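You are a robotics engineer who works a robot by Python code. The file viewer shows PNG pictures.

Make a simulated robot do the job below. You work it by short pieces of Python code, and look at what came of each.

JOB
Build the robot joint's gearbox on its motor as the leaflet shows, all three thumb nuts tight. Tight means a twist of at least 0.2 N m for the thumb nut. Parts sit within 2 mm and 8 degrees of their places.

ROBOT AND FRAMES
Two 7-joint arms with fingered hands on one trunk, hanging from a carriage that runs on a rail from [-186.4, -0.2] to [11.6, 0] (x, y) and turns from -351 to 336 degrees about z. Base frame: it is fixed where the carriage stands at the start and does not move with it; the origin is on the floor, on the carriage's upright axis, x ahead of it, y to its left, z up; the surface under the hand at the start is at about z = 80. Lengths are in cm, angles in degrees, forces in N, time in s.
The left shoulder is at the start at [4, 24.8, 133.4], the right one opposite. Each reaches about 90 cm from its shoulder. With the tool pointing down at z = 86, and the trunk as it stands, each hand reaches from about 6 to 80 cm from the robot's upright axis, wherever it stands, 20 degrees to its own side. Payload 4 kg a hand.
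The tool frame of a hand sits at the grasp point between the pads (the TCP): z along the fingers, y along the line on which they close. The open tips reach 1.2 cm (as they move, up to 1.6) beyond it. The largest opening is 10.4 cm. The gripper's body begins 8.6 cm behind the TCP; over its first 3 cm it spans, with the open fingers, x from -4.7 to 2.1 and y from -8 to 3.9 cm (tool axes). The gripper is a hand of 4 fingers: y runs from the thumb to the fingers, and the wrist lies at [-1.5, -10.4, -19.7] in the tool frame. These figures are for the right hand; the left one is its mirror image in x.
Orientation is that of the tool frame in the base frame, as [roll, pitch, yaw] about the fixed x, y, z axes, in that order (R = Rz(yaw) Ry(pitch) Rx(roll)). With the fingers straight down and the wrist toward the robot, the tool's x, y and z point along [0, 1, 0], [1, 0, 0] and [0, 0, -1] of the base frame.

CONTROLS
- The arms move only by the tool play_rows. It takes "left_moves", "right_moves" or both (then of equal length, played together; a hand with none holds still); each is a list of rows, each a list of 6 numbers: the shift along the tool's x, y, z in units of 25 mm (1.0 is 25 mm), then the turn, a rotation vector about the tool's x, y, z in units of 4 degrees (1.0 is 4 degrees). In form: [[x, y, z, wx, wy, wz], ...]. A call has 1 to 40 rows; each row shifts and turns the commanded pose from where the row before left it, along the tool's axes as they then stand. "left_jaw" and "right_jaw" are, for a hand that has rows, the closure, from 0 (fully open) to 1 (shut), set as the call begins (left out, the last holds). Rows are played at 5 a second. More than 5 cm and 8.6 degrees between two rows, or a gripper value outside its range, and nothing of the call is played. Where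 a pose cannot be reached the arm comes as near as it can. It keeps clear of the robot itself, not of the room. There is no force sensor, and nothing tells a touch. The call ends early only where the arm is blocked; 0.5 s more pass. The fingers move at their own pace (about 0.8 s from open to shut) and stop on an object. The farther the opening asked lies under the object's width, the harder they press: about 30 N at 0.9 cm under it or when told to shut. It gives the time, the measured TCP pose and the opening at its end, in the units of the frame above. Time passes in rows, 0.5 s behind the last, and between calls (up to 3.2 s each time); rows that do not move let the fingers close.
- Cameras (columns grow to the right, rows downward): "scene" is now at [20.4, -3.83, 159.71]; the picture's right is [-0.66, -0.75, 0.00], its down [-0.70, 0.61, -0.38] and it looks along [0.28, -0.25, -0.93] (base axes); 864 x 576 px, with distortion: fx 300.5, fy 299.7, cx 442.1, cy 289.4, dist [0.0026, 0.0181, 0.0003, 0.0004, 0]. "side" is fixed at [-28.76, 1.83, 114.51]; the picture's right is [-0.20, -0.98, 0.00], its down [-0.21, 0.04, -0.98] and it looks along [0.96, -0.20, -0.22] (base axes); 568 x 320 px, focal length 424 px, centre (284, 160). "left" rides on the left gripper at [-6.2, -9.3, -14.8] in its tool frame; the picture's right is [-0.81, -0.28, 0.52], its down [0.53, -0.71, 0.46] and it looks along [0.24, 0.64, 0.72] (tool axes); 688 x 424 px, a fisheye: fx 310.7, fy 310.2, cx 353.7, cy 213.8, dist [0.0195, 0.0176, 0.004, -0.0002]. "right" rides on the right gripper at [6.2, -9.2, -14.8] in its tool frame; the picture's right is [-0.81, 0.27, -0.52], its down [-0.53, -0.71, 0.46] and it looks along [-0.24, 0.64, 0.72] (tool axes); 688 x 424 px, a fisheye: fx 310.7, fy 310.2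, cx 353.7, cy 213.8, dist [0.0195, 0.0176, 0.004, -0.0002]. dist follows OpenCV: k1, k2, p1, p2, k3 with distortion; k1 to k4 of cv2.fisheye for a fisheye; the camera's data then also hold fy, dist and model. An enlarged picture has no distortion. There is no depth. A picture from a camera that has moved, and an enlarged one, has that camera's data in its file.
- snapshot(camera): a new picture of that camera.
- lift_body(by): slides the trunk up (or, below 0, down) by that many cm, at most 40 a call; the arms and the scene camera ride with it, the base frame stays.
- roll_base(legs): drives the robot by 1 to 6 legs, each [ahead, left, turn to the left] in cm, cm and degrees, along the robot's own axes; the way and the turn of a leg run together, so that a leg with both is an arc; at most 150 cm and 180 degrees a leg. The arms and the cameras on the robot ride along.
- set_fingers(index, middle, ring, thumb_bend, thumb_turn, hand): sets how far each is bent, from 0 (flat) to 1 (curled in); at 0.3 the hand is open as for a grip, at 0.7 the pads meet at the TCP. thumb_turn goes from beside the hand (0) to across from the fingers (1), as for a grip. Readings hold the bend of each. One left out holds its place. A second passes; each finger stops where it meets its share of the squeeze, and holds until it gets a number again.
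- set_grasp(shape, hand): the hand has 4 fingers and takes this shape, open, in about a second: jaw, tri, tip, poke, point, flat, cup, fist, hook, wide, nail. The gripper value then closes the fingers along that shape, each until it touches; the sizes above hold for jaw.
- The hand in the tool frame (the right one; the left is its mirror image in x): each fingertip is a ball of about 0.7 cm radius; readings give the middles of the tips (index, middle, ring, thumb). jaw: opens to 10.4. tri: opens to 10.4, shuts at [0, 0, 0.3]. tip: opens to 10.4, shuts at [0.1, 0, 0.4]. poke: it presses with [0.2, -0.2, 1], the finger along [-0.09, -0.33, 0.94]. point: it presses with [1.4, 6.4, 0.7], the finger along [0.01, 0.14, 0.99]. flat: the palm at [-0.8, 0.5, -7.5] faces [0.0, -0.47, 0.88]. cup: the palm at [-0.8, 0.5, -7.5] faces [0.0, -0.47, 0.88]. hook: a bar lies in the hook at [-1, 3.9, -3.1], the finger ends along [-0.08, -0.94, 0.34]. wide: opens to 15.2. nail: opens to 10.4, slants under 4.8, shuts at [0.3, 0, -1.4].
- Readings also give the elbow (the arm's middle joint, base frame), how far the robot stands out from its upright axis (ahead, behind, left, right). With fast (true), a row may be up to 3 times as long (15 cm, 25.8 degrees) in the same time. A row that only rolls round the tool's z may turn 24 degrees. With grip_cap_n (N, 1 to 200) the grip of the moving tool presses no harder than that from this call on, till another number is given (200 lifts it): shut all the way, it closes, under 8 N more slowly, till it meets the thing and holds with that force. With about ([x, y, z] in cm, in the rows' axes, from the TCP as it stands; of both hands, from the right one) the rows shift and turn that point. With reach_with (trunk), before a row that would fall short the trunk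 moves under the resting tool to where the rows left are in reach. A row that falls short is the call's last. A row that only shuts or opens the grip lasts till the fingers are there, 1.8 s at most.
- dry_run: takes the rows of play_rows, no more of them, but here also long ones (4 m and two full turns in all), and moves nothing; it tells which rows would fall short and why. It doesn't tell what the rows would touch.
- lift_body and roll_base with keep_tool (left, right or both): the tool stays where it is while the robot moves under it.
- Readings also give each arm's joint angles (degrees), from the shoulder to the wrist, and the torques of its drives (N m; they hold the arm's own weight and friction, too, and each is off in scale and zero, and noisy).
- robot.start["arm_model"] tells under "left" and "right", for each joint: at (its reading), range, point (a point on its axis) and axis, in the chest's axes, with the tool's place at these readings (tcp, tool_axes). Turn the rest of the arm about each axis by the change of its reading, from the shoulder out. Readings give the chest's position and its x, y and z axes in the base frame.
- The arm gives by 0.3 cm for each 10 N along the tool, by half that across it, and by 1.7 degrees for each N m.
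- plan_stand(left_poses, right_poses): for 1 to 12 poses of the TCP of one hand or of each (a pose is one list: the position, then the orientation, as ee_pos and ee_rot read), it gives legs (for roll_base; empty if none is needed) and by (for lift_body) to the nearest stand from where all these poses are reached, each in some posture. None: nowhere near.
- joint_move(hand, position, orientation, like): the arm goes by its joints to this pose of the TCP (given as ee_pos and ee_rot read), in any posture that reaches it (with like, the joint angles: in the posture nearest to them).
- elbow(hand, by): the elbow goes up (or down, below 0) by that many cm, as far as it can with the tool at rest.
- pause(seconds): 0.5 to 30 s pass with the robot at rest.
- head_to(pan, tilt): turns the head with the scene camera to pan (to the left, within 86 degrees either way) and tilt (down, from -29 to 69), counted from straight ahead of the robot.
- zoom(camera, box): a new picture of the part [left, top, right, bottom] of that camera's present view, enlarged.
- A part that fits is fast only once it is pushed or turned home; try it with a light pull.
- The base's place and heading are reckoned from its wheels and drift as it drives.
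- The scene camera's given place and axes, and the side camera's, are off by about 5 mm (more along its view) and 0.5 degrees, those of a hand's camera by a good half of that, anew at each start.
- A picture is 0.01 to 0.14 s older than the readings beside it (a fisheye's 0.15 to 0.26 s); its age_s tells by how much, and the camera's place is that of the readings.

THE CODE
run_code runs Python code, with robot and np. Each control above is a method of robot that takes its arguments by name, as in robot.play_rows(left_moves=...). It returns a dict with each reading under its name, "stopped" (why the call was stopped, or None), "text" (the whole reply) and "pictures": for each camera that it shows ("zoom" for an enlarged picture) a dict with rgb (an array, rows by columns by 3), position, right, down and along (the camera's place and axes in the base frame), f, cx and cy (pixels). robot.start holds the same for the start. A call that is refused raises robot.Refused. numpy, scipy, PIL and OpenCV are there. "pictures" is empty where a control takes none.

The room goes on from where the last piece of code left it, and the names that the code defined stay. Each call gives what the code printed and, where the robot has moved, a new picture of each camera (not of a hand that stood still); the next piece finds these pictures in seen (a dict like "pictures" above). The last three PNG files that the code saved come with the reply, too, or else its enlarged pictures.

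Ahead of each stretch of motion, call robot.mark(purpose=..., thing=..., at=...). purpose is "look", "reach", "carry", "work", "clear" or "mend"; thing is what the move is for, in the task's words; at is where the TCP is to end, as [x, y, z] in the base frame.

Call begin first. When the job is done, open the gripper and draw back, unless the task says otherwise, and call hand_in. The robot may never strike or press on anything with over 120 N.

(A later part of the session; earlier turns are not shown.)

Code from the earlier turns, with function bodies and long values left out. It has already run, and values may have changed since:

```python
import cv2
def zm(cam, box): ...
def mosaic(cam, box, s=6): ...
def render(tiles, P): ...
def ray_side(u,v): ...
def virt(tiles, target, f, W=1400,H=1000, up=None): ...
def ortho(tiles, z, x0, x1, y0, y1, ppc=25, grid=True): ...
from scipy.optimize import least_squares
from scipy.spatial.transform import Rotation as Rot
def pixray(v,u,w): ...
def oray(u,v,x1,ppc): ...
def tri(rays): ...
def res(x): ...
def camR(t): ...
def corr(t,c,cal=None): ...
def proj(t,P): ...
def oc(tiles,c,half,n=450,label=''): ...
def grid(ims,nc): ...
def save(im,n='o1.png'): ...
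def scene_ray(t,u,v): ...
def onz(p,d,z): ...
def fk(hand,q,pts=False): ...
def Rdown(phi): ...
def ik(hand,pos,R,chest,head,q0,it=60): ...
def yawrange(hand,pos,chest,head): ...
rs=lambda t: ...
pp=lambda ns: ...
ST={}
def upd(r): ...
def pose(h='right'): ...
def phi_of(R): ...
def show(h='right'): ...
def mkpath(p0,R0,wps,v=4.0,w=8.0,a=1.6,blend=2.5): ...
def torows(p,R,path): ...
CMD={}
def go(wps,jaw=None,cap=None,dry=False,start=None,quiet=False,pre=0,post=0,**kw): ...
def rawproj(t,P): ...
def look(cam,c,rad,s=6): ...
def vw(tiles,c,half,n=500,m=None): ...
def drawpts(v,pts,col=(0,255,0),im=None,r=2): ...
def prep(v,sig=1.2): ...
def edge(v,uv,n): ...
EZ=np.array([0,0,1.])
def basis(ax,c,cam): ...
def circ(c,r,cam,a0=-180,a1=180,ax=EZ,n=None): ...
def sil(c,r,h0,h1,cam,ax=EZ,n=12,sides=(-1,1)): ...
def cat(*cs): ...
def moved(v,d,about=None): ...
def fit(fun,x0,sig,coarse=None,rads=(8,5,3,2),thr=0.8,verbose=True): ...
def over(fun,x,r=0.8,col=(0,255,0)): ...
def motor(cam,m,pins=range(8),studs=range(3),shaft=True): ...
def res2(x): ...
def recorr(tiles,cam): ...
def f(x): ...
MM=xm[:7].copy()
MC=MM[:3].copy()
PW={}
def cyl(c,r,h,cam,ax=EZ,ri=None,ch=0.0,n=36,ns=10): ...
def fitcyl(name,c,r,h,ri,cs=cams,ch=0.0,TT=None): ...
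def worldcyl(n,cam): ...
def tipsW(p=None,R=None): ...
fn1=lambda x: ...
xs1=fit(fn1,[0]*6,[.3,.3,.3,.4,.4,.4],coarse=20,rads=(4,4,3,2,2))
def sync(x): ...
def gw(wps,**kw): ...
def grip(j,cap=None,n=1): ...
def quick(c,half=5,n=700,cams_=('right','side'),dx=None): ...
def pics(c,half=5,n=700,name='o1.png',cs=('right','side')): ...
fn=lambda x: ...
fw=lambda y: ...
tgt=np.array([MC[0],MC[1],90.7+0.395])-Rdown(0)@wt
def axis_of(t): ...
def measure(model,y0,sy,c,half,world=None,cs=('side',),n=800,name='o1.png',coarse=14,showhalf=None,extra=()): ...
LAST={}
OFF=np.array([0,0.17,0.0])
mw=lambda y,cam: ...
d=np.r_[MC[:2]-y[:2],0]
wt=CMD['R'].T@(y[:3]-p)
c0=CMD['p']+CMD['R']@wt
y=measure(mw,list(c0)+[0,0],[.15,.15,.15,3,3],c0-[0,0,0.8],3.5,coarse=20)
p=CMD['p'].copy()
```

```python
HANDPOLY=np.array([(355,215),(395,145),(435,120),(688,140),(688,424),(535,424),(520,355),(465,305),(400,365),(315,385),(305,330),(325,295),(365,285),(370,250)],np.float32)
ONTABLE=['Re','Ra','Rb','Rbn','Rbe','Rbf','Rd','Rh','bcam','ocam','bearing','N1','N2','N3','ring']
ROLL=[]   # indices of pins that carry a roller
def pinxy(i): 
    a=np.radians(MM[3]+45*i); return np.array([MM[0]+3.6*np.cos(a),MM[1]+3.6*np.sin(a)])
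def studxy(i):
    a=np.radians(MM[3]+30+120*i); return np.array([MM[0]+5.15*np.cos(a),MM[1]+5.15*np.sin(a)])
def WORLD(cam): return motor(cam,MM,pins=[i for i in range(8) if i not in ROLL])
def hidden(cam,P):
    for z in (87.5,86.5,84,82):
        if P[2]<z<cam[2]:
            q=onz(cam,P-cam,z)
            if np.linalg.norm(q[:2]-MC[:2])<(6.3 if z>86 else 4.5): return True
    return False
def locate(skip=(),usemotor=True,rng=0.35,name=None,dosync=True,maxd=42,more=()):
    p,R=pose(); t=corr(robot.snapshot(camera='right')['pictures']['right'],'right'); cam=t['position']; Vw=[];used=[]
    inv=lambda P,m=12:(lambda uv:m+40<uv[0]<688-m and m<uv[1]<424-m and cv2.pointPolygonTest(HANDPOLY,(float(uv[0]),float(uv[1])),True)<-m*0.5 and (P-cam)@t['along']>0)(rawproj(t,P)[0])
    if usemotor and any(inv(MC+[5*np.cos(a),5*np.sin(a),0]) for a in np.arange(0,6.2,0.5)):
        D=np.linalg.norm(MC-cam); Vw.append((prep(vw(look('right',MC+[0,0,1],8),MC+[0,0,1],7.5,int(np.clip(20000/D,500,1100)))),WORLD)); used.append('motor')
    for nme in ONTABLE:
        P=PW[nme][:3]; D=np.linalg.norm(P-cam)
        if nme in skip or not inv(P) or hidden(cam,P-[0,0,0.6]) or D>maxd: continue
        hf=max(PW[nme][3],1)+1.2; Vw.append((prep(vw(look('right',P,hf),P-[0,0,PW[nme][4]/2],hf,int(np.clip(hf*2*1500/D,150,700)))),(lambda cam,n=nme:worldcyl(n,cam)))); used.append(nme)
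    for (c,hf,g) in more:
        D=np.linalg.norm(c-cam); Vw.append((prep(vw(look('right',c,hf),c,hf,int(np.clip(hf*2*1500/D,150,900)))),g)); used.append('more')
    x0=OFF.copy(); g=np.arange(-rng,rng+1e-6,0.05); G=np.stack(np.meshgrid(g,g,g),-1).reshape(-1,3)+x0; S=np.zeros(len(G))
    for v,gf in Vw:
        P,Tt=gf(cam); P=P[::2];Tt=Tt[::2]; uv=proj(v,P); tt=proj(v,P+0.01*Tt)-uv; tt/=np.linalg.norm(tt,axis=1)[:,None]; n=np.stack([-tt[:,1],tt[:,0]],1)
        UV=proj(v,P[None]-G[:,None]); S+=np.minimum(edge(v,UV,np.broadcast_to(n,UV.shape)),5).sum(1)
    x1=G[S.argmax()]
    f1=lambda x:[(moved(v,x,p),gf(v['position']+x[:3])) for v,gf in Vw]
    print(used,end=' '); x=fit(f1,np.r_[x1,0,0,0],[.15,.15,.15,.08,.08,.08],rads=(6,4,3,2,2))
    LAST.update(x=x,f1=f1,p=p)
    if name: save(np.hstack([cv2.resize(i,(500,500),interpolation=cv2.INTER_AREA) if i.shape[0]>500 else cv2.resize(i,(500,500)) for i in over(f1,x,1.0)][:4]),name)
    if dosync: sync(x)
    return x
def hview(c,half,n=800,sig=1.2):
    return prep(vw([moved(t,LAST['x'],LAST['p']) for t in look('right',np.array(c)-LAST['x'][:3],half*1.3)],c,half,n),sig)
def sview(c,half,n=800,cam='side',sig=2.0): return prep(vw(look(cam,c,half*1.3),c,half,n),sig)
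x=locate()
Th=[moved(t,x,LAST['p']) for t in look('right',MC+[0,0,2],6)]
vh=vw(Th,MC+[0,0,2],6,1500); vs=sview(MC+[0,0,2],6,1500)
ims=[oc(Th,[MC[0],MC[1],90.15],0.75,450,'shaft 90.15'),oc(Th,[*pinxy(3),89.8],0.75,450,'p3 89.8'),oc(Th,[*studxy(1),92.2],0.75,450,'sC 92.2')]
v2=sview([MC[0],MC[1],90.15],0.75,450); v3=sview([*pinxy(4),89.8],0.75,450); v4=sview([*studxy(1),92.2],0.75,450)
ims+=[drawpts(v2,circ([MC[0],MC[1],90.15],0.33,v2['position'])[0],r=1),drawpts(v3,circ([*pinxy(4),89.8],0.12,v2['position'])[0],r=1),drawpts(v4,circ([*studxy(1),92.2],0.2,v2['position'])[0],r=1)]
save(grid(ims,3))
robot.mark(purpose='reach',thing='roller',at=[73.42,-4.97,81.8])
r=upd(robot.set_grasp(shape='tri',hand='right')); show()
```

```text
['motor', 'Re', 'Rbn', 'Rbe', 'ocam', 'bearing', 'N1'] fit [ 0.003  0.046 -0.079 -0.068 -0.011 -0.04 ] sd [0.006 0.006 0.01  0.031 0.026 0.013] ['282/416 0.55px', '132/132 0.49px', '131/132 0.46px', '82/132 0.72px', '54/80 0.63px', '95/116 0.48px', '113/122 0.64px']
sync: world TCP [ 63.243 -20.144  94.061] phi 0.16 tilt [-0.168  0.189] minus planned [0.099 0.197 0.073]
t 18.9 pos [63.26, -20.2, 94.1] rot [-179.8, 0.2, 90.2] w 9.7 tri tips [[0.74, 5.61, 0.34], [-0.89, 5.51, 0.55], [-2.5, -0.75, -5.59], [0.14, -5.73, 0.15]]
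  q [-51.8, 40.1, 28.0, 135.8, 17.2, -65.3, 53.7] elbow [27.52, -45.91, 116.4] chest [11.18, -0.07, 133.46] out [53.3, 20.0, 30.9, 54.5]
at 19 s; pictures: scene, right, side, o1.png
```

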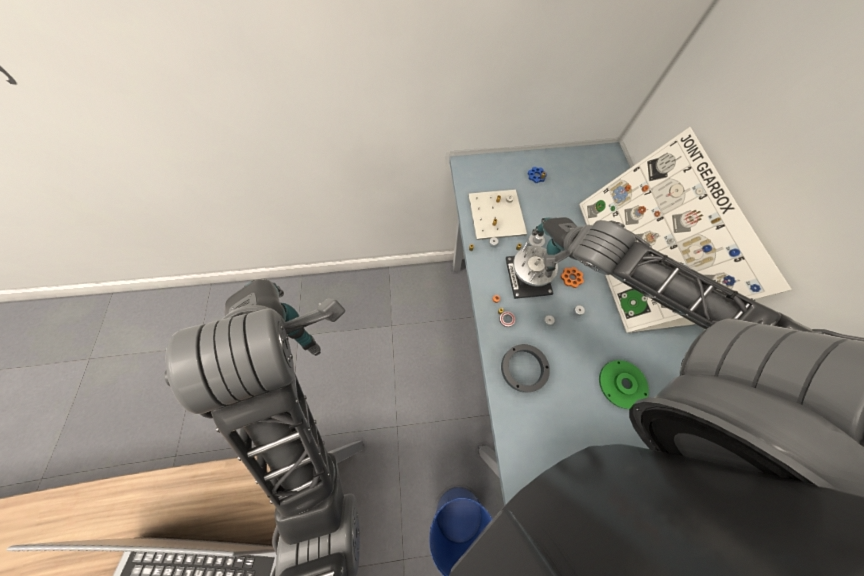

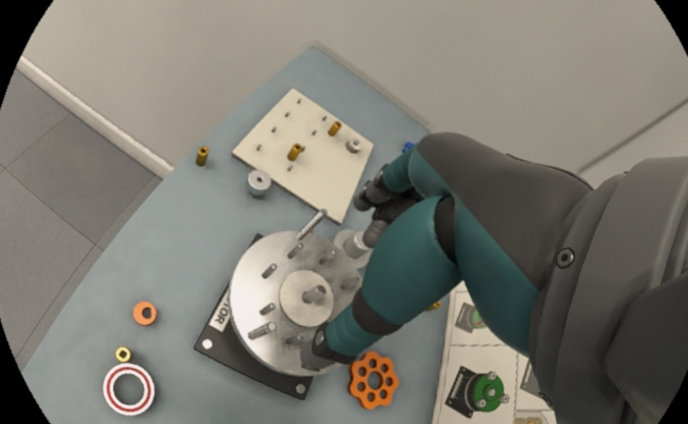

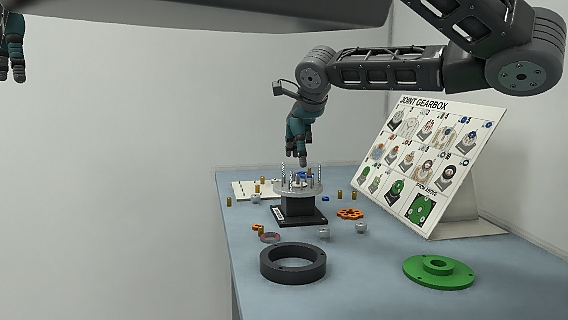

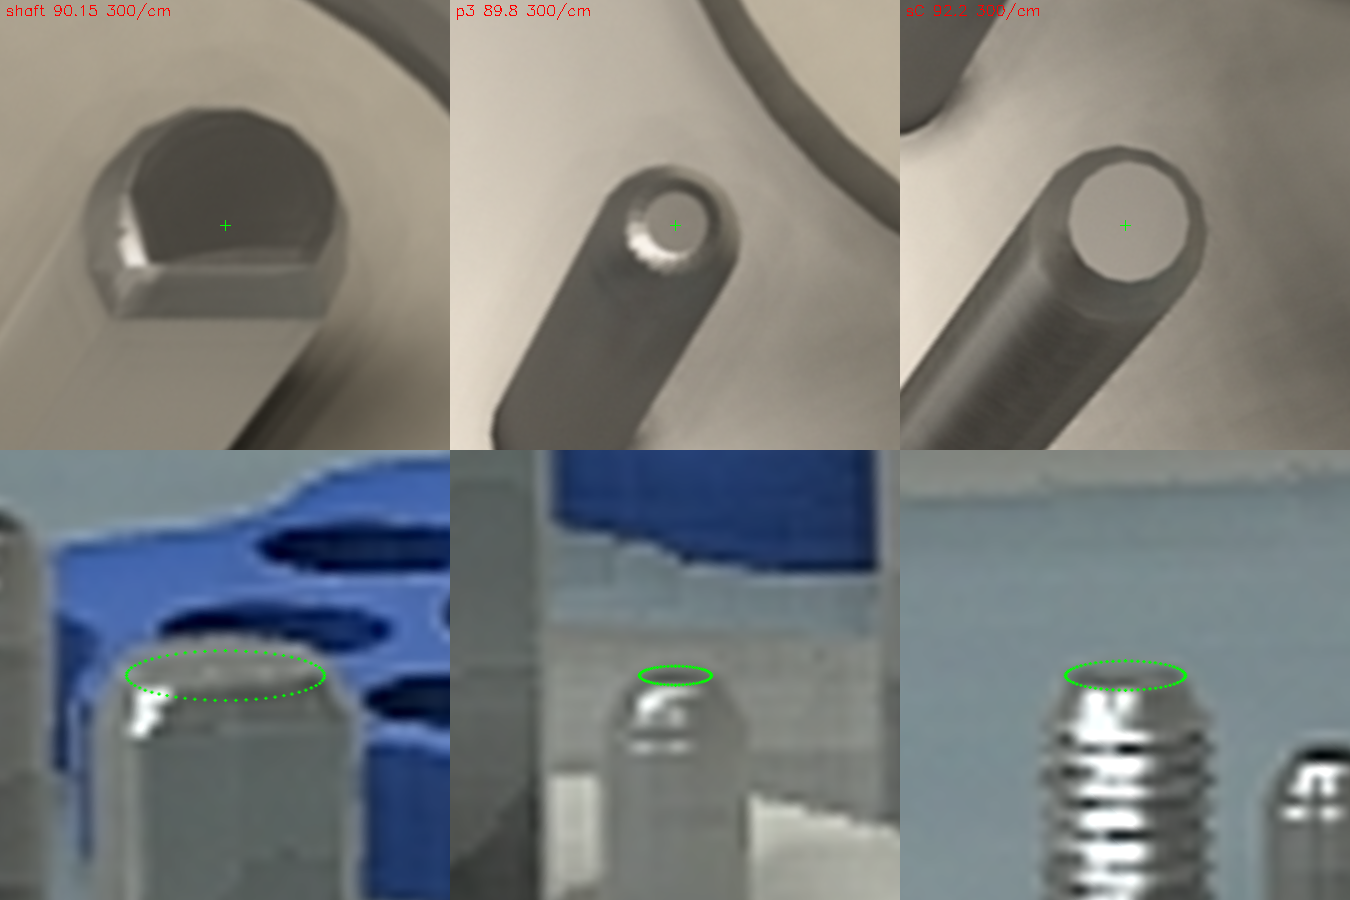

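```python
OFF=np.array([-0.05,0.1,-0.03])
P=PW['Re']; p=CMD['p']
r=gw([([65.5,-15,95.2],10),([P[0],P[1],89],20),([P[0],P[1],81.9],20,1.8)],jaw=1-3.0/10.4,cap=6,post=2,blend=4)
x=locate()
print('roller in tool',CMD['R'].T@(P[:3]-CMD['p']))
def tipover(v,im=None):
    im=v['rgb'].copy() if im is None else im
    for t,r_ in zip(tipsW(CMD['p'],CMD['R'])[[0,1,3]],(0.7,0.7,0.8)):
        ax=v['position']-t; ax/=np.linalg.norm(ax); drawpts(v,circ(t,r_,t+[0.1,0,5],ax=ax)[0],(255,0,0),im,0.8)
    return im
save(np.hstack([tipover(hview(P[:3],3.5,700)),tipover(sview(P[:3]+[0,0,1],3.5,700))]))
```

```text
13 rows; target [73.419 -4.967 81.9  ] err [-0.079 -0.253  0.16 ] roterr [-0.154 -0.162  0.   ]
t 23.6 pos [73.34, -5.22, 82.06] rot [179.9, 0.2, 110.0] w 3.06 tri tips [[0.9, 2.17, 0.44], [-0.85, 2.25, 0.44], [-2.5, -0.75, -5.59], [-0.06, -2.33, 0.28]]
  q [-7.2, 44.1, -14.1, 100.6, 15.5, -51.4, 43.0] elbow [41.53, -36.02, 109.53] chest [11.18, -0.07, 133.5] out [53.6, 9.4, 30.9, 54.8]
['Re'] fit [ 0.036  0.12  -0.334 -0.001 -0.009 -0.   ] sd [0.036 0.009 0.051 0.078 0.079 0.08 ] ['109/132 0.70px']
sync: world TCP [73.376 -5.1   81.726] phi 20.00 tilt [-0.155 -0.171] minus planned [-0.042 -0.133 -0.174]
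roller in tool [ 0.109  0.086 -0.374]
at 24 s; pictures: scene, right, side, o1.png
```

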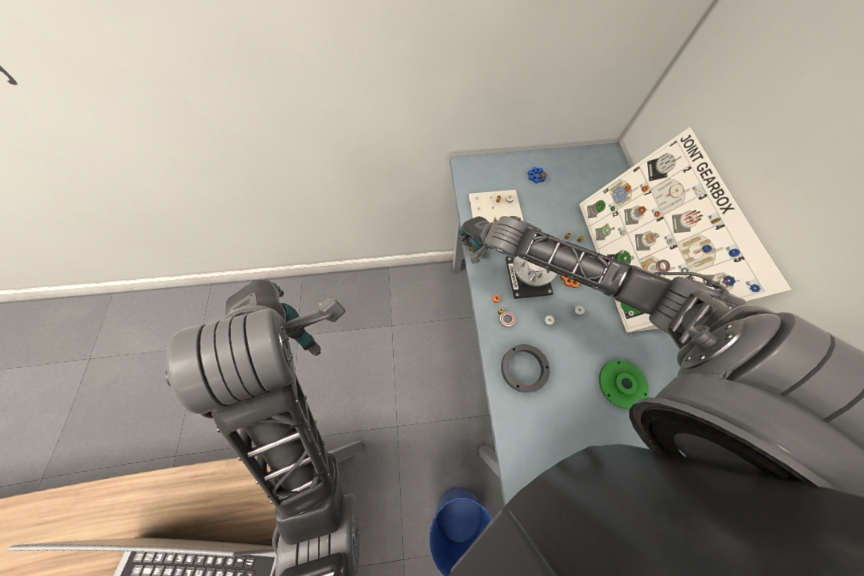

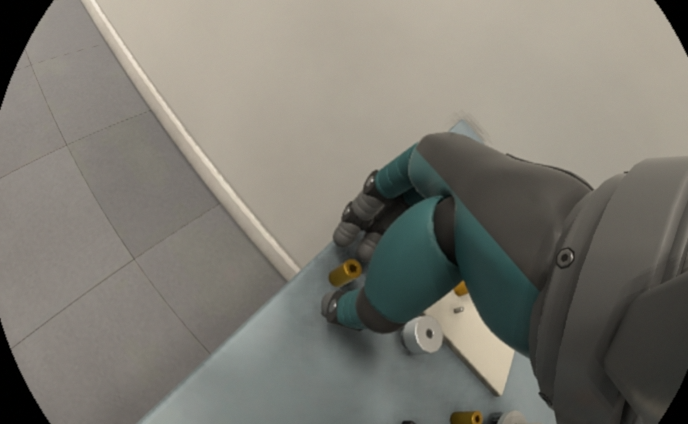

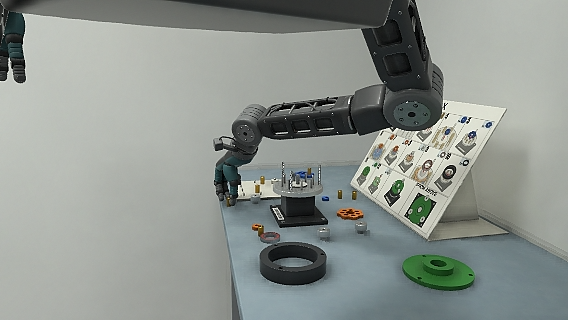

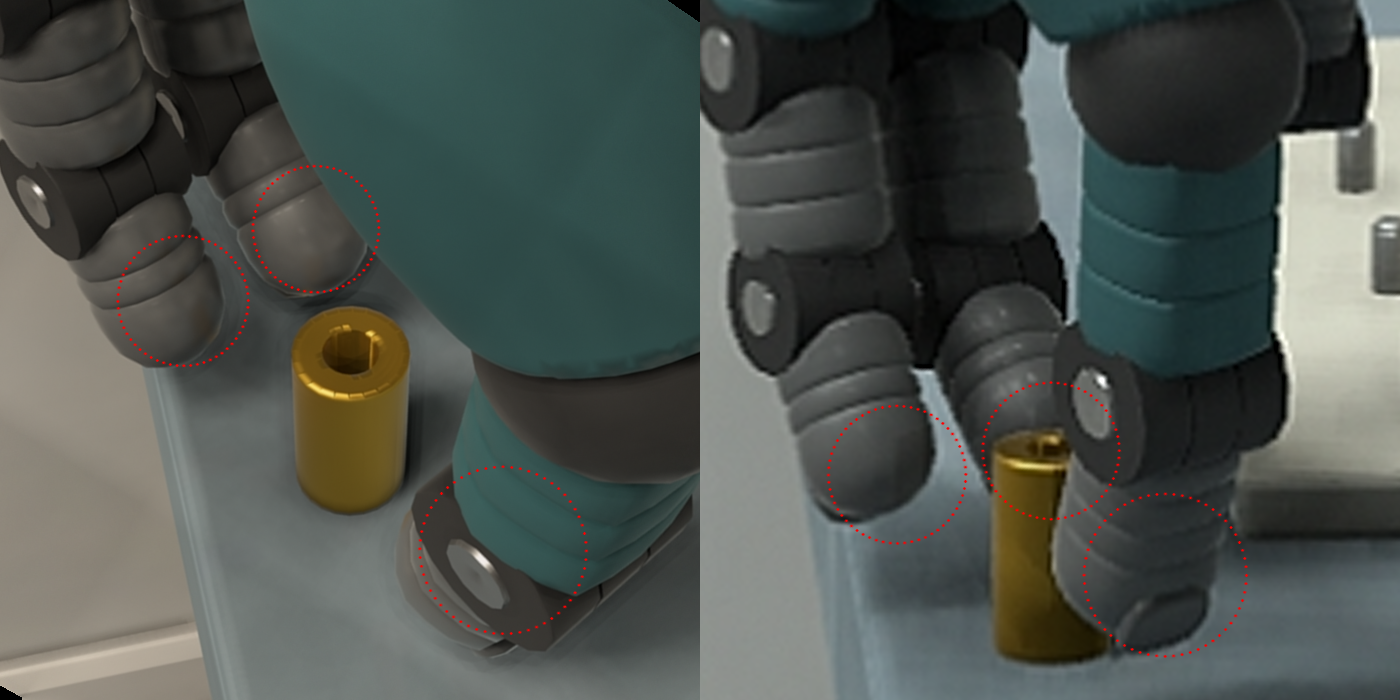

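```python
HANDPOLY=np.array([(330,235),(375,170),(435,125),(688,140),(688,424),(545,424),(535,350),(465,270),(395,325),(340,330),(320,315),(325,292),(368,285),(368,255)],np.float32)
CMD['p']=np.array([P[0],P[1],81.9])
x=locate(name='o2.png')
print('roller in tool',CMD['R'].T@(P[:3]-CMD['p']))
vh=hview(P[:3],3.5,700); vs=sview(P[:3]+[0,0,1],3.5,700)
def ballc(t,r_,cam,a0,a1):
    ax=cam-t; ax/=np.linalg.norm(ax); return circ(t,r_,t+[0,0,-5],a0,a1,ax=ax,n=30)
tw=tipsW(CMD['p'],CMD['R']); out=[]
for i,r_,(a0,a1),(b0,b1) in((0,0.7,(-70,110),(-60,100)),(1,0.7,(-90,30),(-90,-40)),(3,0.8,(-100,0),(-100,90))):
    f=lambda y:[(vh,ballc(y[:3],y[3],vh['position'],a0,a1)),(vs,ballc(y[:3],y[3],vs['position'],b0,b1))]
    y=fit(f,list(tw[i]+CMD['R']@[0.2,0,0])+[r_],[.2,.2,.2,.02],rads=(14,10,6,3,2)); print('tip',i,CMD['R'].T@(y[:3]-CMD['p']),y[3],ST['right_fingertips'][i]); out.append(f(y))
a=vh['rgb'].copy();b=vs['rgb'].copy()
for o in out: drawpts(vh,o[0][1][0],im=a,r=1); drawpts(vs,o[1][1][0],im=b,r=1)
save(np.hstack([a,b]))
```

```text
['Re', 'N1'] fit [-0.05   0.137 -0.195  0.006 -0.007 -0.005] sd [0.014 0.007 0.019 0.068 0.078 0.059] ['99/132 0.74px', '105/122 0.79px']
sync: world TCP [73.29  -5.083 81.865] phi 19.99 tilt [-0.148 -0.17 ] minus planned [-0.129 -0.116 -0.035]
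roller in tool [ 0.064  0.161 -0.235]
fit [75.011 -3.206 81.502  0.705] sd [0.022 0.012 0.029 0.012] ['21/30 0.59px', '13/30 0.98px']
tip 0 [1.177 2.259 0.363] 0.7046043494035991 [0.9, 2.17, 0.44]
fit [75.55  -4.965 81.588  0.709] sd [0.027 0.016 0.028 0.016] ['29/30 0.71px', '19/30 0.67px']
tip 1 [-0.66   2.164  0.283] 0.7093657342948572 [-0.85, 2.25, 0.44]
fit [71.097 -5.704 81.537  0.804] sd [0.017 0.01  0.022 0.011] ['22/30 0.64px', '14/30 0.63px']
tip 3 [ 0.167 -2.274  0.322] 0.8038796446231823 [-0.06, -2.33, 0.28]
at 24 s; pictures: o2.png, o1.png
```

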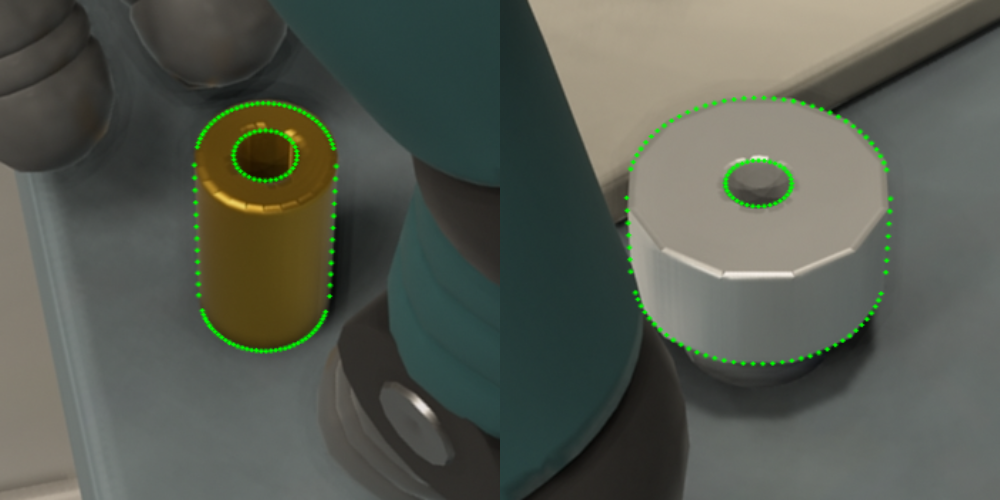

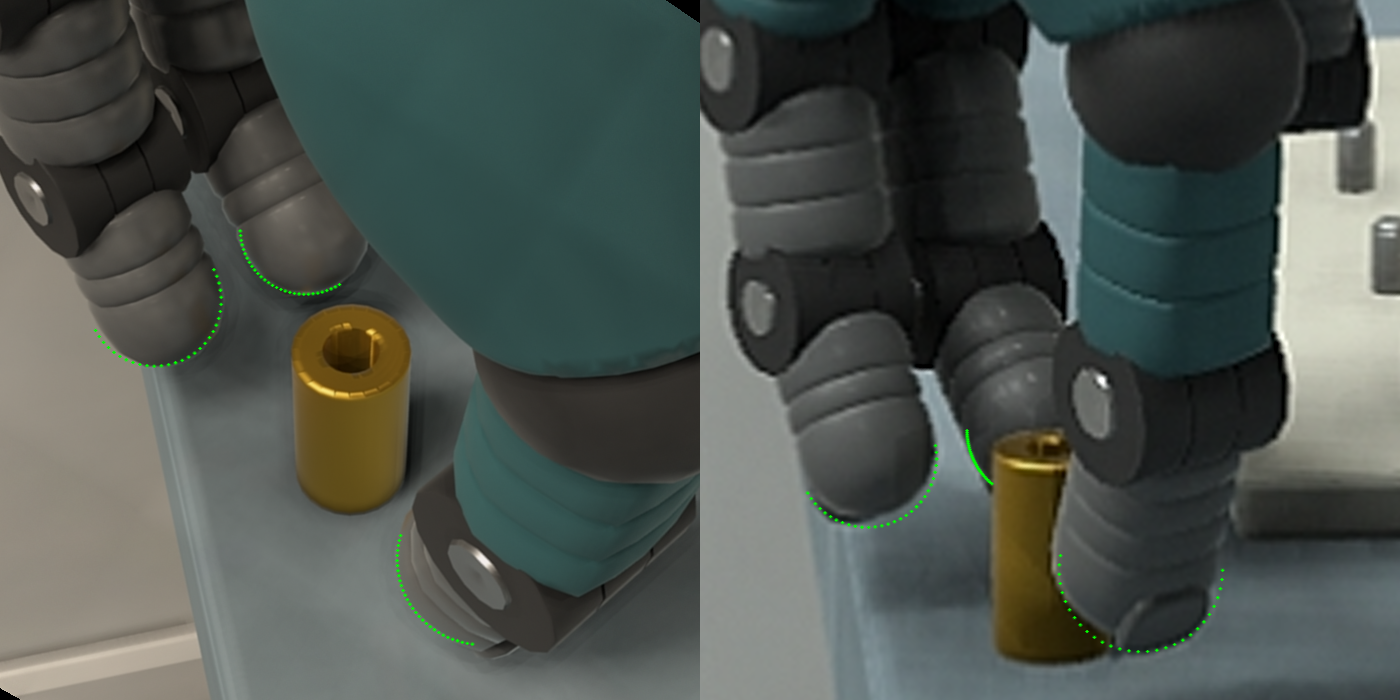

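```python
GR=np.array([0.22,0.21,-0.23])   # top of a gripped roller in the tool frame
tg=P[:3]-CMD['R']@GR
r=gw([(tg,None,0.3)],quiet=True)
r=grip(1.0,cap=6)
def mroll(y,cam):
    ax=axis_of(y[3:5]); c=np.array(y[:3])
    return cat(circ(c-0.02*ax,0.585,cam,95,265,ax,n=30),circ(c-2.08*ax,0.585,cam,-80,80,ax,n=30),sil(c,0.6,-2.0,-0.1,cam,ax,n=24),circ(c-0.03*ax,0.285,cam,ax=ax,n=24))
x=locate(skip=['Re'])
vh=hview(P[:3]-[0,0,1],2.5,600); vs=sview(P[:3]-[0,0,0.5],2.5,600)
f=lambda y:[(v,mroll(y,v['position'])) for v in(vh,vs)]
y=fit(f,list(P[:3])+[0,0],[.2,.2,.03,4,4],coarse=25,rads=(6,4,3,2)); print('in tool',CMD['R'].T@(y[:3]-CMD['p']))
save(np.hstack(over(f,y)))
```

```text
t 25.7 pos [73.52, -5.4, 82.22] rot [179.8, 0.4, 109.9] w 0.35 tri tips [[0.92, 0.75, 0.34], [-0.93, 0.7, 0.42], [-2.53, -0.68, -5.84], [-0.1, -1.11, 0.23]]
  q [-7.4, 44.3, -13.9, 100.5, 15.7, -51.2, 42.9] elbow [41.63, -36.3, 109.48] chest [11.18, -0.07, 133.5] out [53.3, 9.4, 30.9, 54.9]
['N1'] fit [-0.075  0.283 -0.068  0.006  0.007  0.001] sd [0.036 0.026 0.045 0.08  0.08  0.08 ] ['105/122 0.75px']
sync: world TCP [73.445 -5.117 82.152] phi 19.90 tilt [-0.302 -0.317] minus planned [0.147 0.13  0.282]
fit [73.245 -5.073 82.095  2.317  0.782] sd [0.009 0.005 0.006 0.23  0.351] ['80/132 0.65px', '45/132 0.81px']
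in tool [ 0.109 -0.173  0.056]
at 26 s; pictures: scene, right, side, o1.png
```

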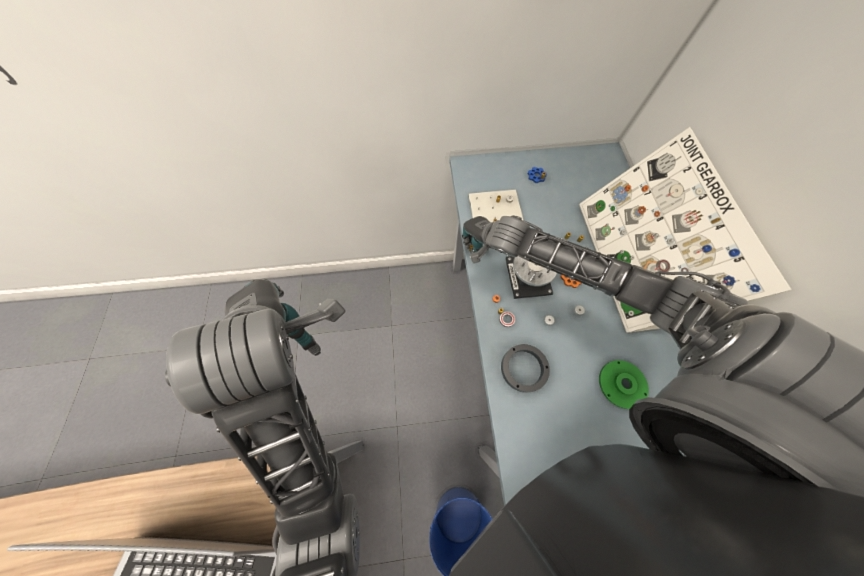

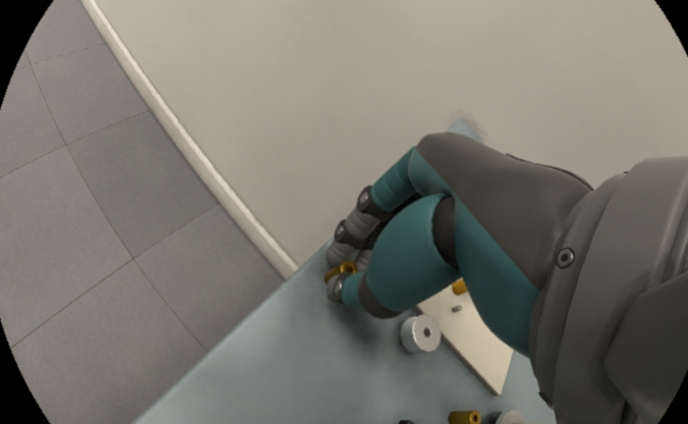

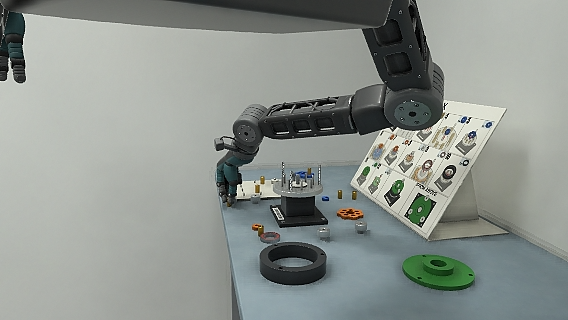

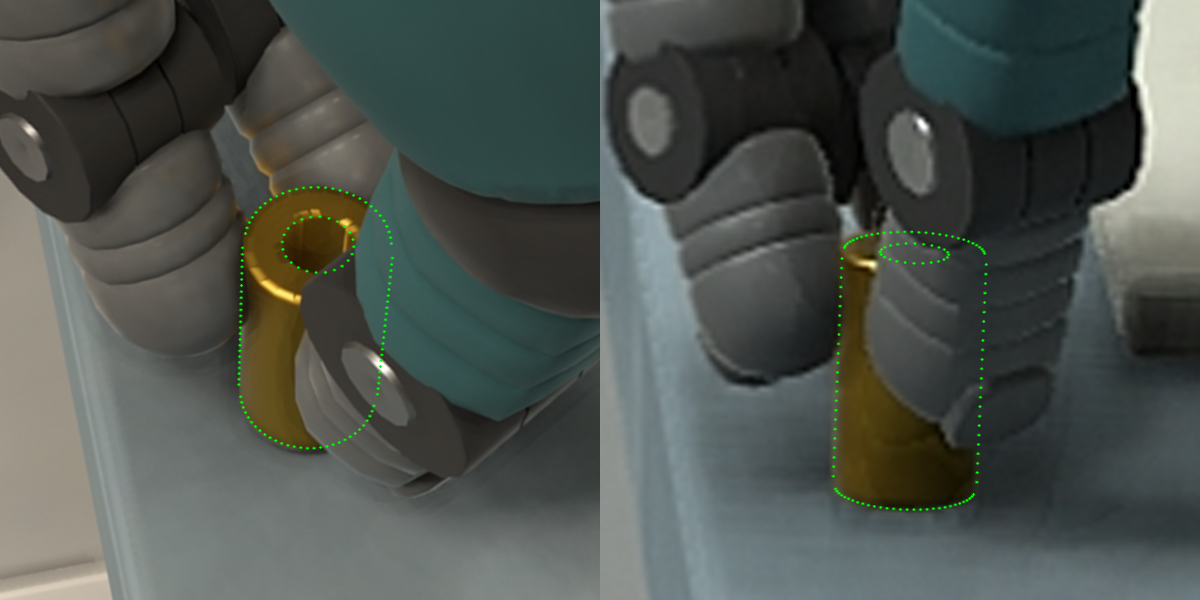

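```python
HELD={}
def sethold(y): 
    HELD['c']=CMD['R'].T@(np.array(y[:3])-CMD['p']); HELD['ax']=CMD['R'].T@axis_of(y[3:5])
def heldw():
    c=CMD['p']+CMD['R']@HELD['c']; ax=CMD['R']@HELD['ax']; return np.r_[c,np.degrees(-np.arcsin(ax[1])),np.degrees(np.arcsin(ax[0]))]
sethold(y); HELD['c']=np.array([0.13,-0.12,-0.03]); ONTABLE.remove('Re')
def tcp_for(phi,pt,h):
    """TCP place that puts the point h below the held part's top centre at pt"""
    return np.array(pt,float)-Rdown(phi)@(HELD['c']-h*HELD['ax'])
def rollmeasure(i,name='o1.png'):
    x=locate(); y0=heldw(); c=y0[:3]-[0,0,1.6]
    vh=hview(c,2.6,640); vs=sview(c,2.6,640); vc=sview(c,2.6,400,cam='scene',sig=1.5)
    def brass(v):
        r,g,b=[v['rgb'][...,k].astype(float) for k in range(3)]
        m=((r-b)/(r+b+10)>0.3)&(g>0.55*r); m=cv2.morphologyEx(m.astype(np.uint8),cv2.MORPH_OPEN,np.ones((3,3)))
        v['ok']=v['ok']&(cv2.dilate(m,np.ones((13,13)))>0); return v
    brass(vh);brass(vs)
    f=lambda y:[(v,mroll(y,v['position'])) for v in(vh,vs)]
    y=fit(f,y0,[.15,.15,.15,2,2],coarse=24,rads=(6,5,4,3,2)); sethold(y)
    b=y[:3]-2.1*axis_of(y[3:5]); e=b[:2]-pinxy(i)
    print('in tool',HELD['c'],HELD['ax'],'| bottom',b,'offset from pin',e)
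    ims=over(f,y)
    for v,im in zip((vh,vs),ims): drawpts(v,motor(v['position'],MM,pins=[i],studs=[])[0],(255,0,0),im,1)
    save(np.hstack(ims+[cv2.resize(drawpts(vc,mroll(y,vc['position'])[0],r=0.6),(640,640))[:,120:520]]),name); return y,b,e
tg=tcp_for(10,[*pinxy(2),90.15],2.1); p=CMD['p']
robot.mark(purpose='carry',thing='roller',at=list(map(float,tg-[0,0,1.3])))
r=gw([(p+[0,0,7],None,3),(tg+[0.6,1.0,3.2],10),(tg+[0,0,1.6],10,2,0.8),(tg,10,0.9)],post=2,blend=4)
y,b,e=rollmeasure(2)
```

```text
14 rows; target [ 63.109 -16.745  92.217] err [-0.139 -0.265 -0.267] roterr [0.376 0.168 0.1  ]
t 28.7 pos [62.97, -17.01, 91.95] rot [-179.9, -0.4, 100.1] w 0.35 tri tips [[0.66, 0.62, 0.38], [-0.93, 0.7, 0.42], [-2.52, -0.48, -6.51], [0.09, -1.09, 0.32]]
  q [-50.8, 45.2, 22.2, 133.0, 17.5, -58.2, 51.3] elbow [29.94, -46.24, 117.26] chest [11.18, -0.07, 133.48] out [53.3, 18.5, 30.9, 56.6]
['motor', 'Ra', 'Rb', 'Rbn', 'Rbe', 'ocam', 'bearing', 'N1'] fit [-0.141  0.085 -0.12  -0.049 -0.055  0.006] sd [0.004 0.004 0.007 0.018 0.022 0.01 ] ['258/416 0.59px', '131/132 0.56px', '128/132 0.42px', '125/132 0.69px', '64/132 0.76px', '52/80 0.52px', '107/116 0.52px', '107/122 0.65px']
sync: world TCP [ 62.829 -16.925  91.83 ] phi 10.11 tilt [0.327 0.114] minus planned [-0.28  -0.18  -0.388]
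fit [ 62.958 -16.775  91.94    2.21   -0.102] sd [0.017 0.009 0.014 0.325 0.519] ['40/132 0.65px', '12/132 0.70px']
in tool [ 0.126  0.154 -0.11 ] [-0.032 -0.009 -0.999] | bottom [ 62.962 -16.694  89.842] offset from pin [ 0.017 -0.157]
at 29 s; pictures: scene, right, side, o1.png
```

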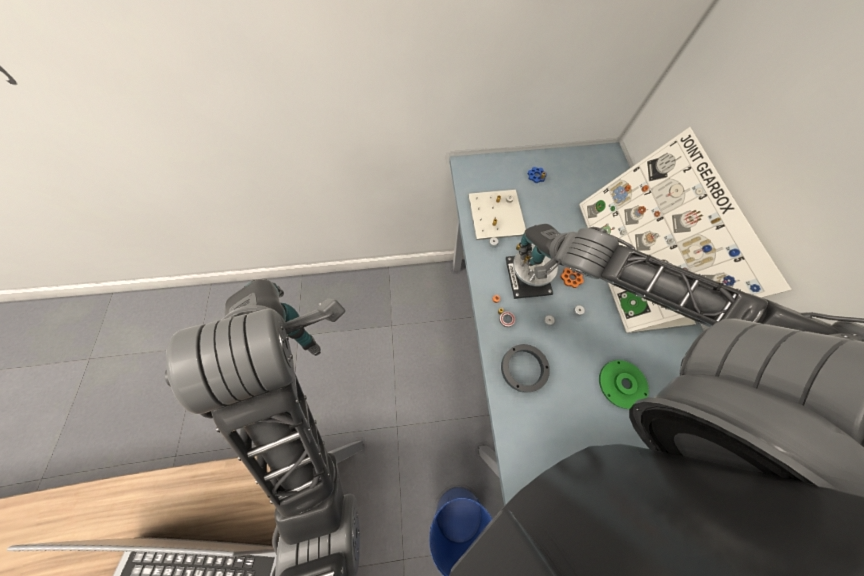

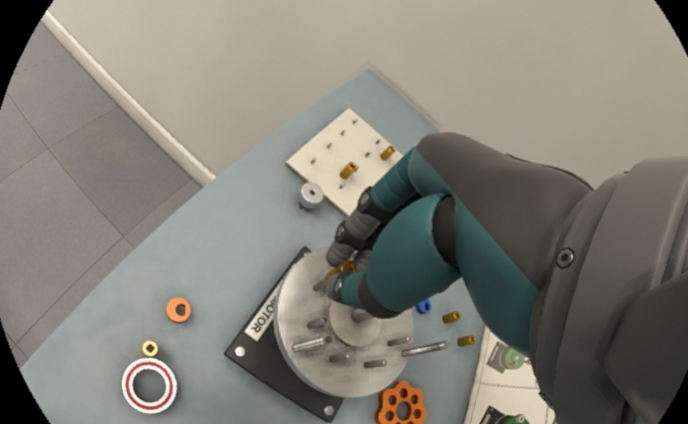

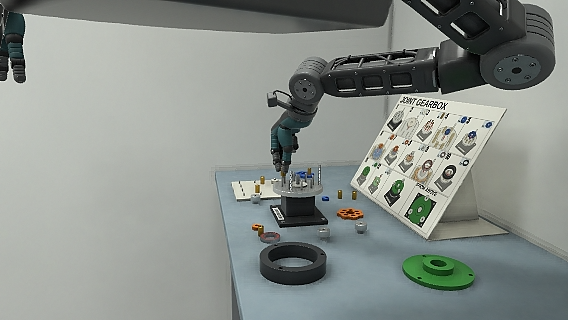

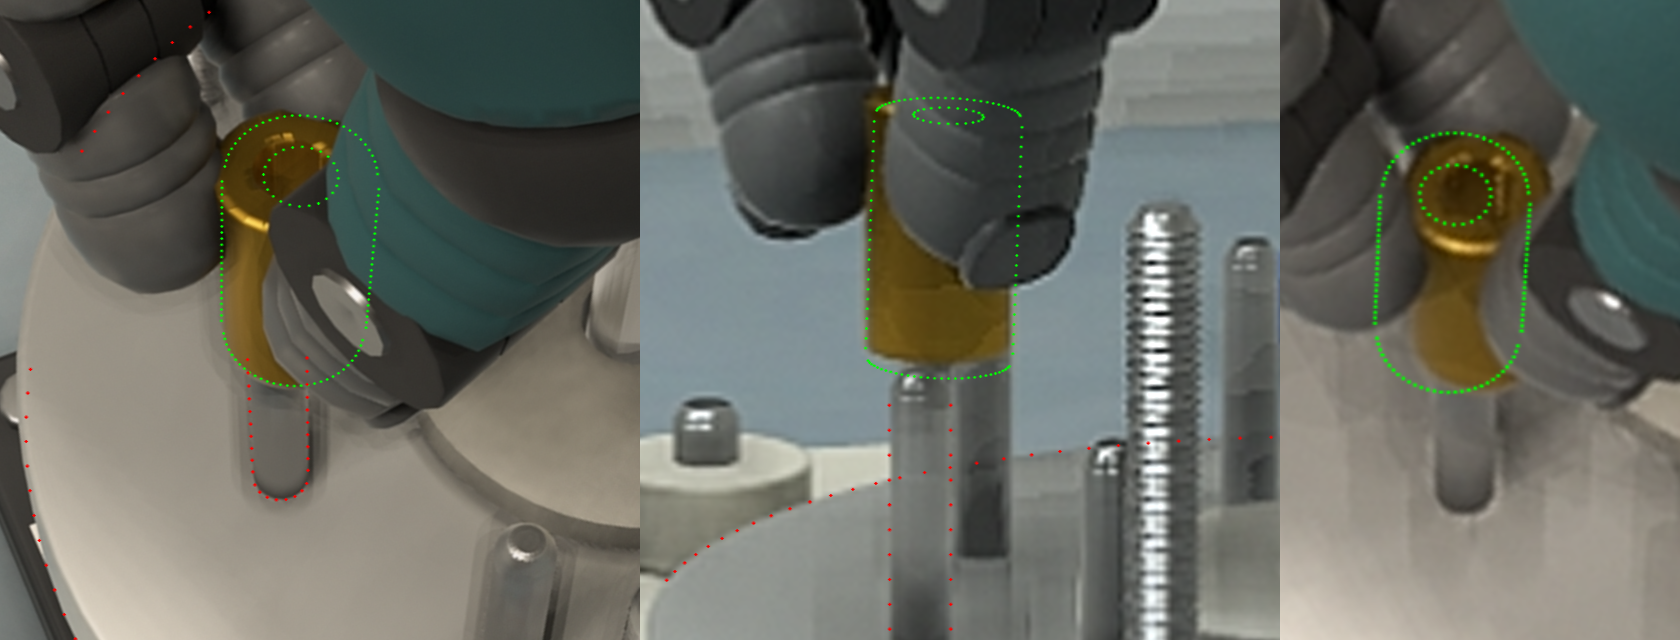

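```python
def fit(fun,x0,sig,coarse=None,rads=(8,5,3,2),thr=0.8,verbose=True,start=None):
    x0=np.array(x0,float); sig=np.array(sig,float); x=x0.copy() if start is None else np.array(start,float)
    def uvn(x):
        o=[]
        for v,(P,Tt) in fun(x):
            uv=proj(v,P); t=proj(v,P+0.01*Tt)-uv; t/=np.linalg.norm(t,axis=1)[:,None]+1e-12; o.append((v,uv,np.stack([-t[:,1],t[:,0]],1)))
        return o
    offs=None
    if coarse:
        offs=[]
        for v,uv,n in uvn(x):
            g=np.arange(-coarse,coarse+1,1.5); G=np.stack(np.meshgrid(g,g),-1).reshape(-1,2)
            E=edge(v,uv[None]+G[:,None],np.broadcast_to(n,(len(G),)+n.shape)); s=np.minimum(E,5).mean(1); offs.append(G[s.argmax()])
    for it,rad in enumerate(rads):
        tg=[]; c=max(0.8,rad/3)
        for j,(v,uv,n) in enumerate(uvn(x)):
            if it==0 and offs is not None: uv=uv+offs[j]; rad=min(rad,4); c=30.
            s=np.arange(-rad-1,rad+1.01,0.25); E=edge(v,uv[:,None]+s[None,:,None]*n[:,None],np.broadcast_to(n[:,None],(len(n),len(s),2)))
            pk=(E[:,1:-1]>=E[:,:-2])&(E[:,1:-1]>=E[:,2:]); sc=np.where(pk,E[:,1:-1]*np.exp(-0.5*(s[1:-1]/rad)**2),0); k=sc.argmax(1)+1; e=E[np.arange(len(k)),k]*(sc.max(1)>0)
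            w=np.sqrt(np.clip(e/4,0,1))*(e>thr); tg.append((uv+s[k][:,None]*n,n,w))
        def rs(x):
            o=[]
            for (v,(P,Tt)),(t,n,w) in zip(fun(x),tg):
                r=((proj(v,P)-t)*n).sum(1); o.append(0.5*w*np.sign(r)*c*np.sqrt(np.log1p((r/c)**2)))
            return np.concatenate(o+[(x-x0)/sig])
        xs=x.copy(); so=least_squares(lambda d:rs(xs+(d-1)*sig),np.ones(len(x)),diff_step=1e-4,max_nfev=30); x=xs+(so.x-1)*sig
    st=[]
    for (v,(P,Tt)),(t,n,w) in zip(fun(x),tg):
        r=((proj(v,P)-t)*n).sum(1); good=(w>0)&(abs(r)<1.5); st.append('%d/%d'%(good.sum(),len(r)))
    try: sd=np.sqrt(np.diag(np.linalg.inv(so.jac.T@so.jac)))*sig
    except: sd=x*0
    if verbose: print('fit',x,'sd',sd[:6],' '.join(st))
    return x
def scview(c,half,n=640):
    """scene view, registered on the motor"""
    tl=look('scene',MC+[0,0,1],8); v=prep(vw(tl,MC+[0,0,1],7.5,600))
    x=fit(lambda x:[(moved(v,x),WORLD(v['position']))],xs1[:3],[.1,.1,.1],coarse=14,rads=(4,3,2,2),verbose=False)
    return prep(vw([moved(t,x) for t in look('scene',np.array(c)-x,half*1.3)],c,half,n),2.5)
def brass(v,k=13):
    r,g,b=[v['rgb'][...,j].astype(float) for j in range(3)]
    m=((r-b)/(r+b+10)>0.3)&(g>0.55*r); m=cv2.morphologyEx(m.astype(np.uint8),cv2.MORPH_OPEN,np.ones((3,3)))
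    v['ok']=v['ok']&(cv2.dilate(m,np.ones((k,k)))>0); return v
def rollmeasure(i,name='o1.png',loc=True):
    if loc: locate()
    y0=heldw(); c=y0[:3]-[0,0,1.6]
    vs_=[brass(v) for v in (hview(c,2.2,540),sview(c,2.2,540),scview(c,2.2,540))]
    f=lambda y:[(v,mroll(y,v['position'])) for v in vs_]
    y=fit(f,y0,[.15,.15,.15,2,2],coarse=27,rads=(6,6,5,4,3,2)); sethold(y)
    b=y[:3]-2.1*axis_of(y[3:5]); e=b[:2]-pinxy(i)
    print('in tool',HELD['c'],HELD['ax'],'| bottom',b,'offset from pin',e)
    ims=over(f,y)
    for v,im in zip(vs_,ims): drawpts(v,motor(v['position'],MM,pins=[i],studs=[])[0],(255,0,0),im,1)
    save(np.hstack(ims),name); return y,b,e
HELD['c']=np.array([0.13,0.05,-0.2])
y,b,e=rollmeasure(2,loc=False)
```

```text
fit [ 63.    -16.725  92.058   1.375   3.768] sd [0.008 0.006 0.006 0.234 0.354] 40/132 33/132 34/132
in tool [ 0.168  0.203 -0.228] [-0.029  0.06  -0.998] | bottom [ 62.862 -16.675  89.963] offset from pin [-0.083 -0.138]
at 29 s; pictures: o1.png
```

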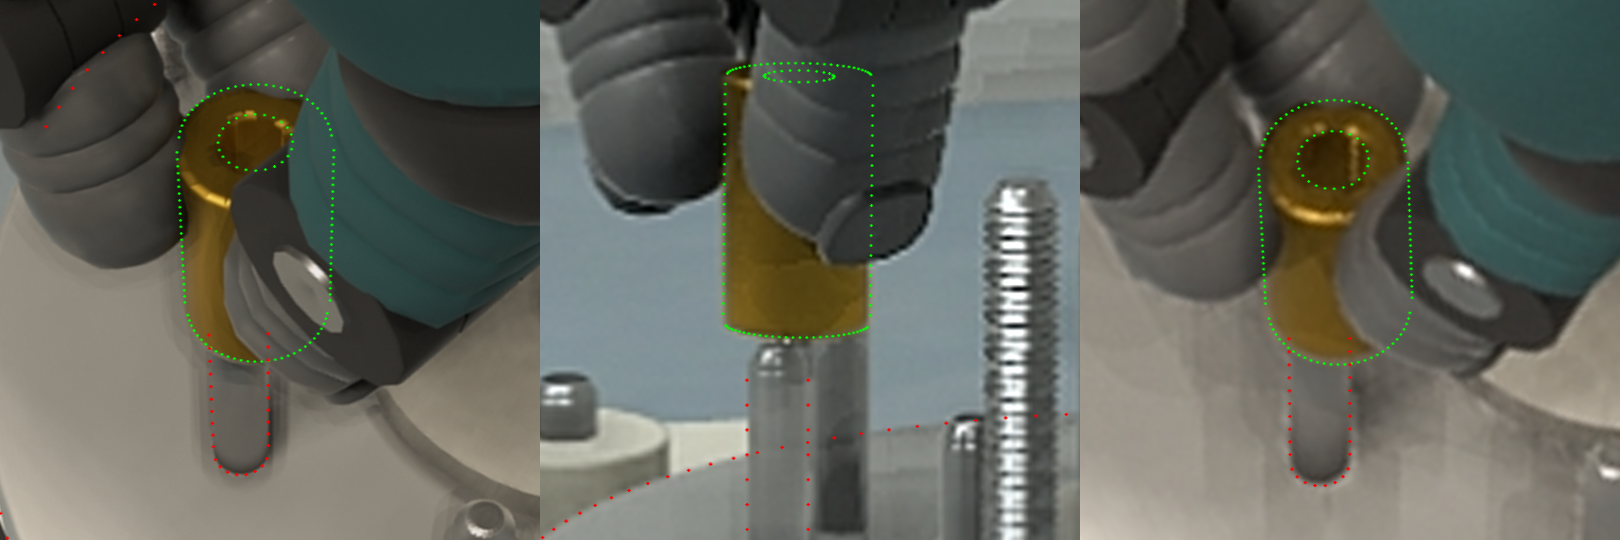

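```python
p=CMD['p'].copy()
r=gw([(p+[-e[0],-e[1],-0.08],None,0.3)],post=2)
y,b,e=rollmeasure(2)
```

```text
3 rows; target [ 62.912 -16.787  91.75 ] err [ 0.268 -0.113  0.21 ] roterr [ 0.067 -0.044 -0.107]
t 29.4 pos [63.18, -16.9, 91.96] rot [180.0, -0.4, 100.0] w 0.35 tri tips [[0.66, 0.62, 0.38], [-0.93, 0.7, 0.42], [-2.52, -0.48, -6.51], [0.09, -1.09, 0.32]]
  q [-50.4, 45.3, 21.8, 132.8, 17.4, -58.2, 51.4] elbow [29.97, -46.15, 117.06] chest [11.18, -0.07, 133.48] out [53.3, 18.3, 30.9, 56.6]
['motor', 'Ra', 'Rb', 'Rbn', 'Rbe', 'ocam', 'bearing', 'N1'] fit [-0.049  0.107  0.015 -0.117 -0.104  0.03 ] sd [0.004 0.004 0.007 0.018 0.022 0.01 ] 250/416 126/132 130/132 122/132 69/132 53/80 107/116 112/122
sync: world TCP [ 63.131 -16.793  91.975] phi 10.03 tilt [ 0.276 -0.035] minus planned [ 0.218 -0.006  0.225]
fit [ 63.139 -16.609  91.97    0.732   2.076] sd [0.007 0.005 0.006 0.217 0.335] 33/132 48/132 49/132
in tool [0.179 0.04  0.005] [-0.014  0.035 -0.999] | bottom [ 63.062 -16.583  89.872] offset from pin [ 0.117 -0.046]
at 29 s; pictures: scene, side, o1.png
```

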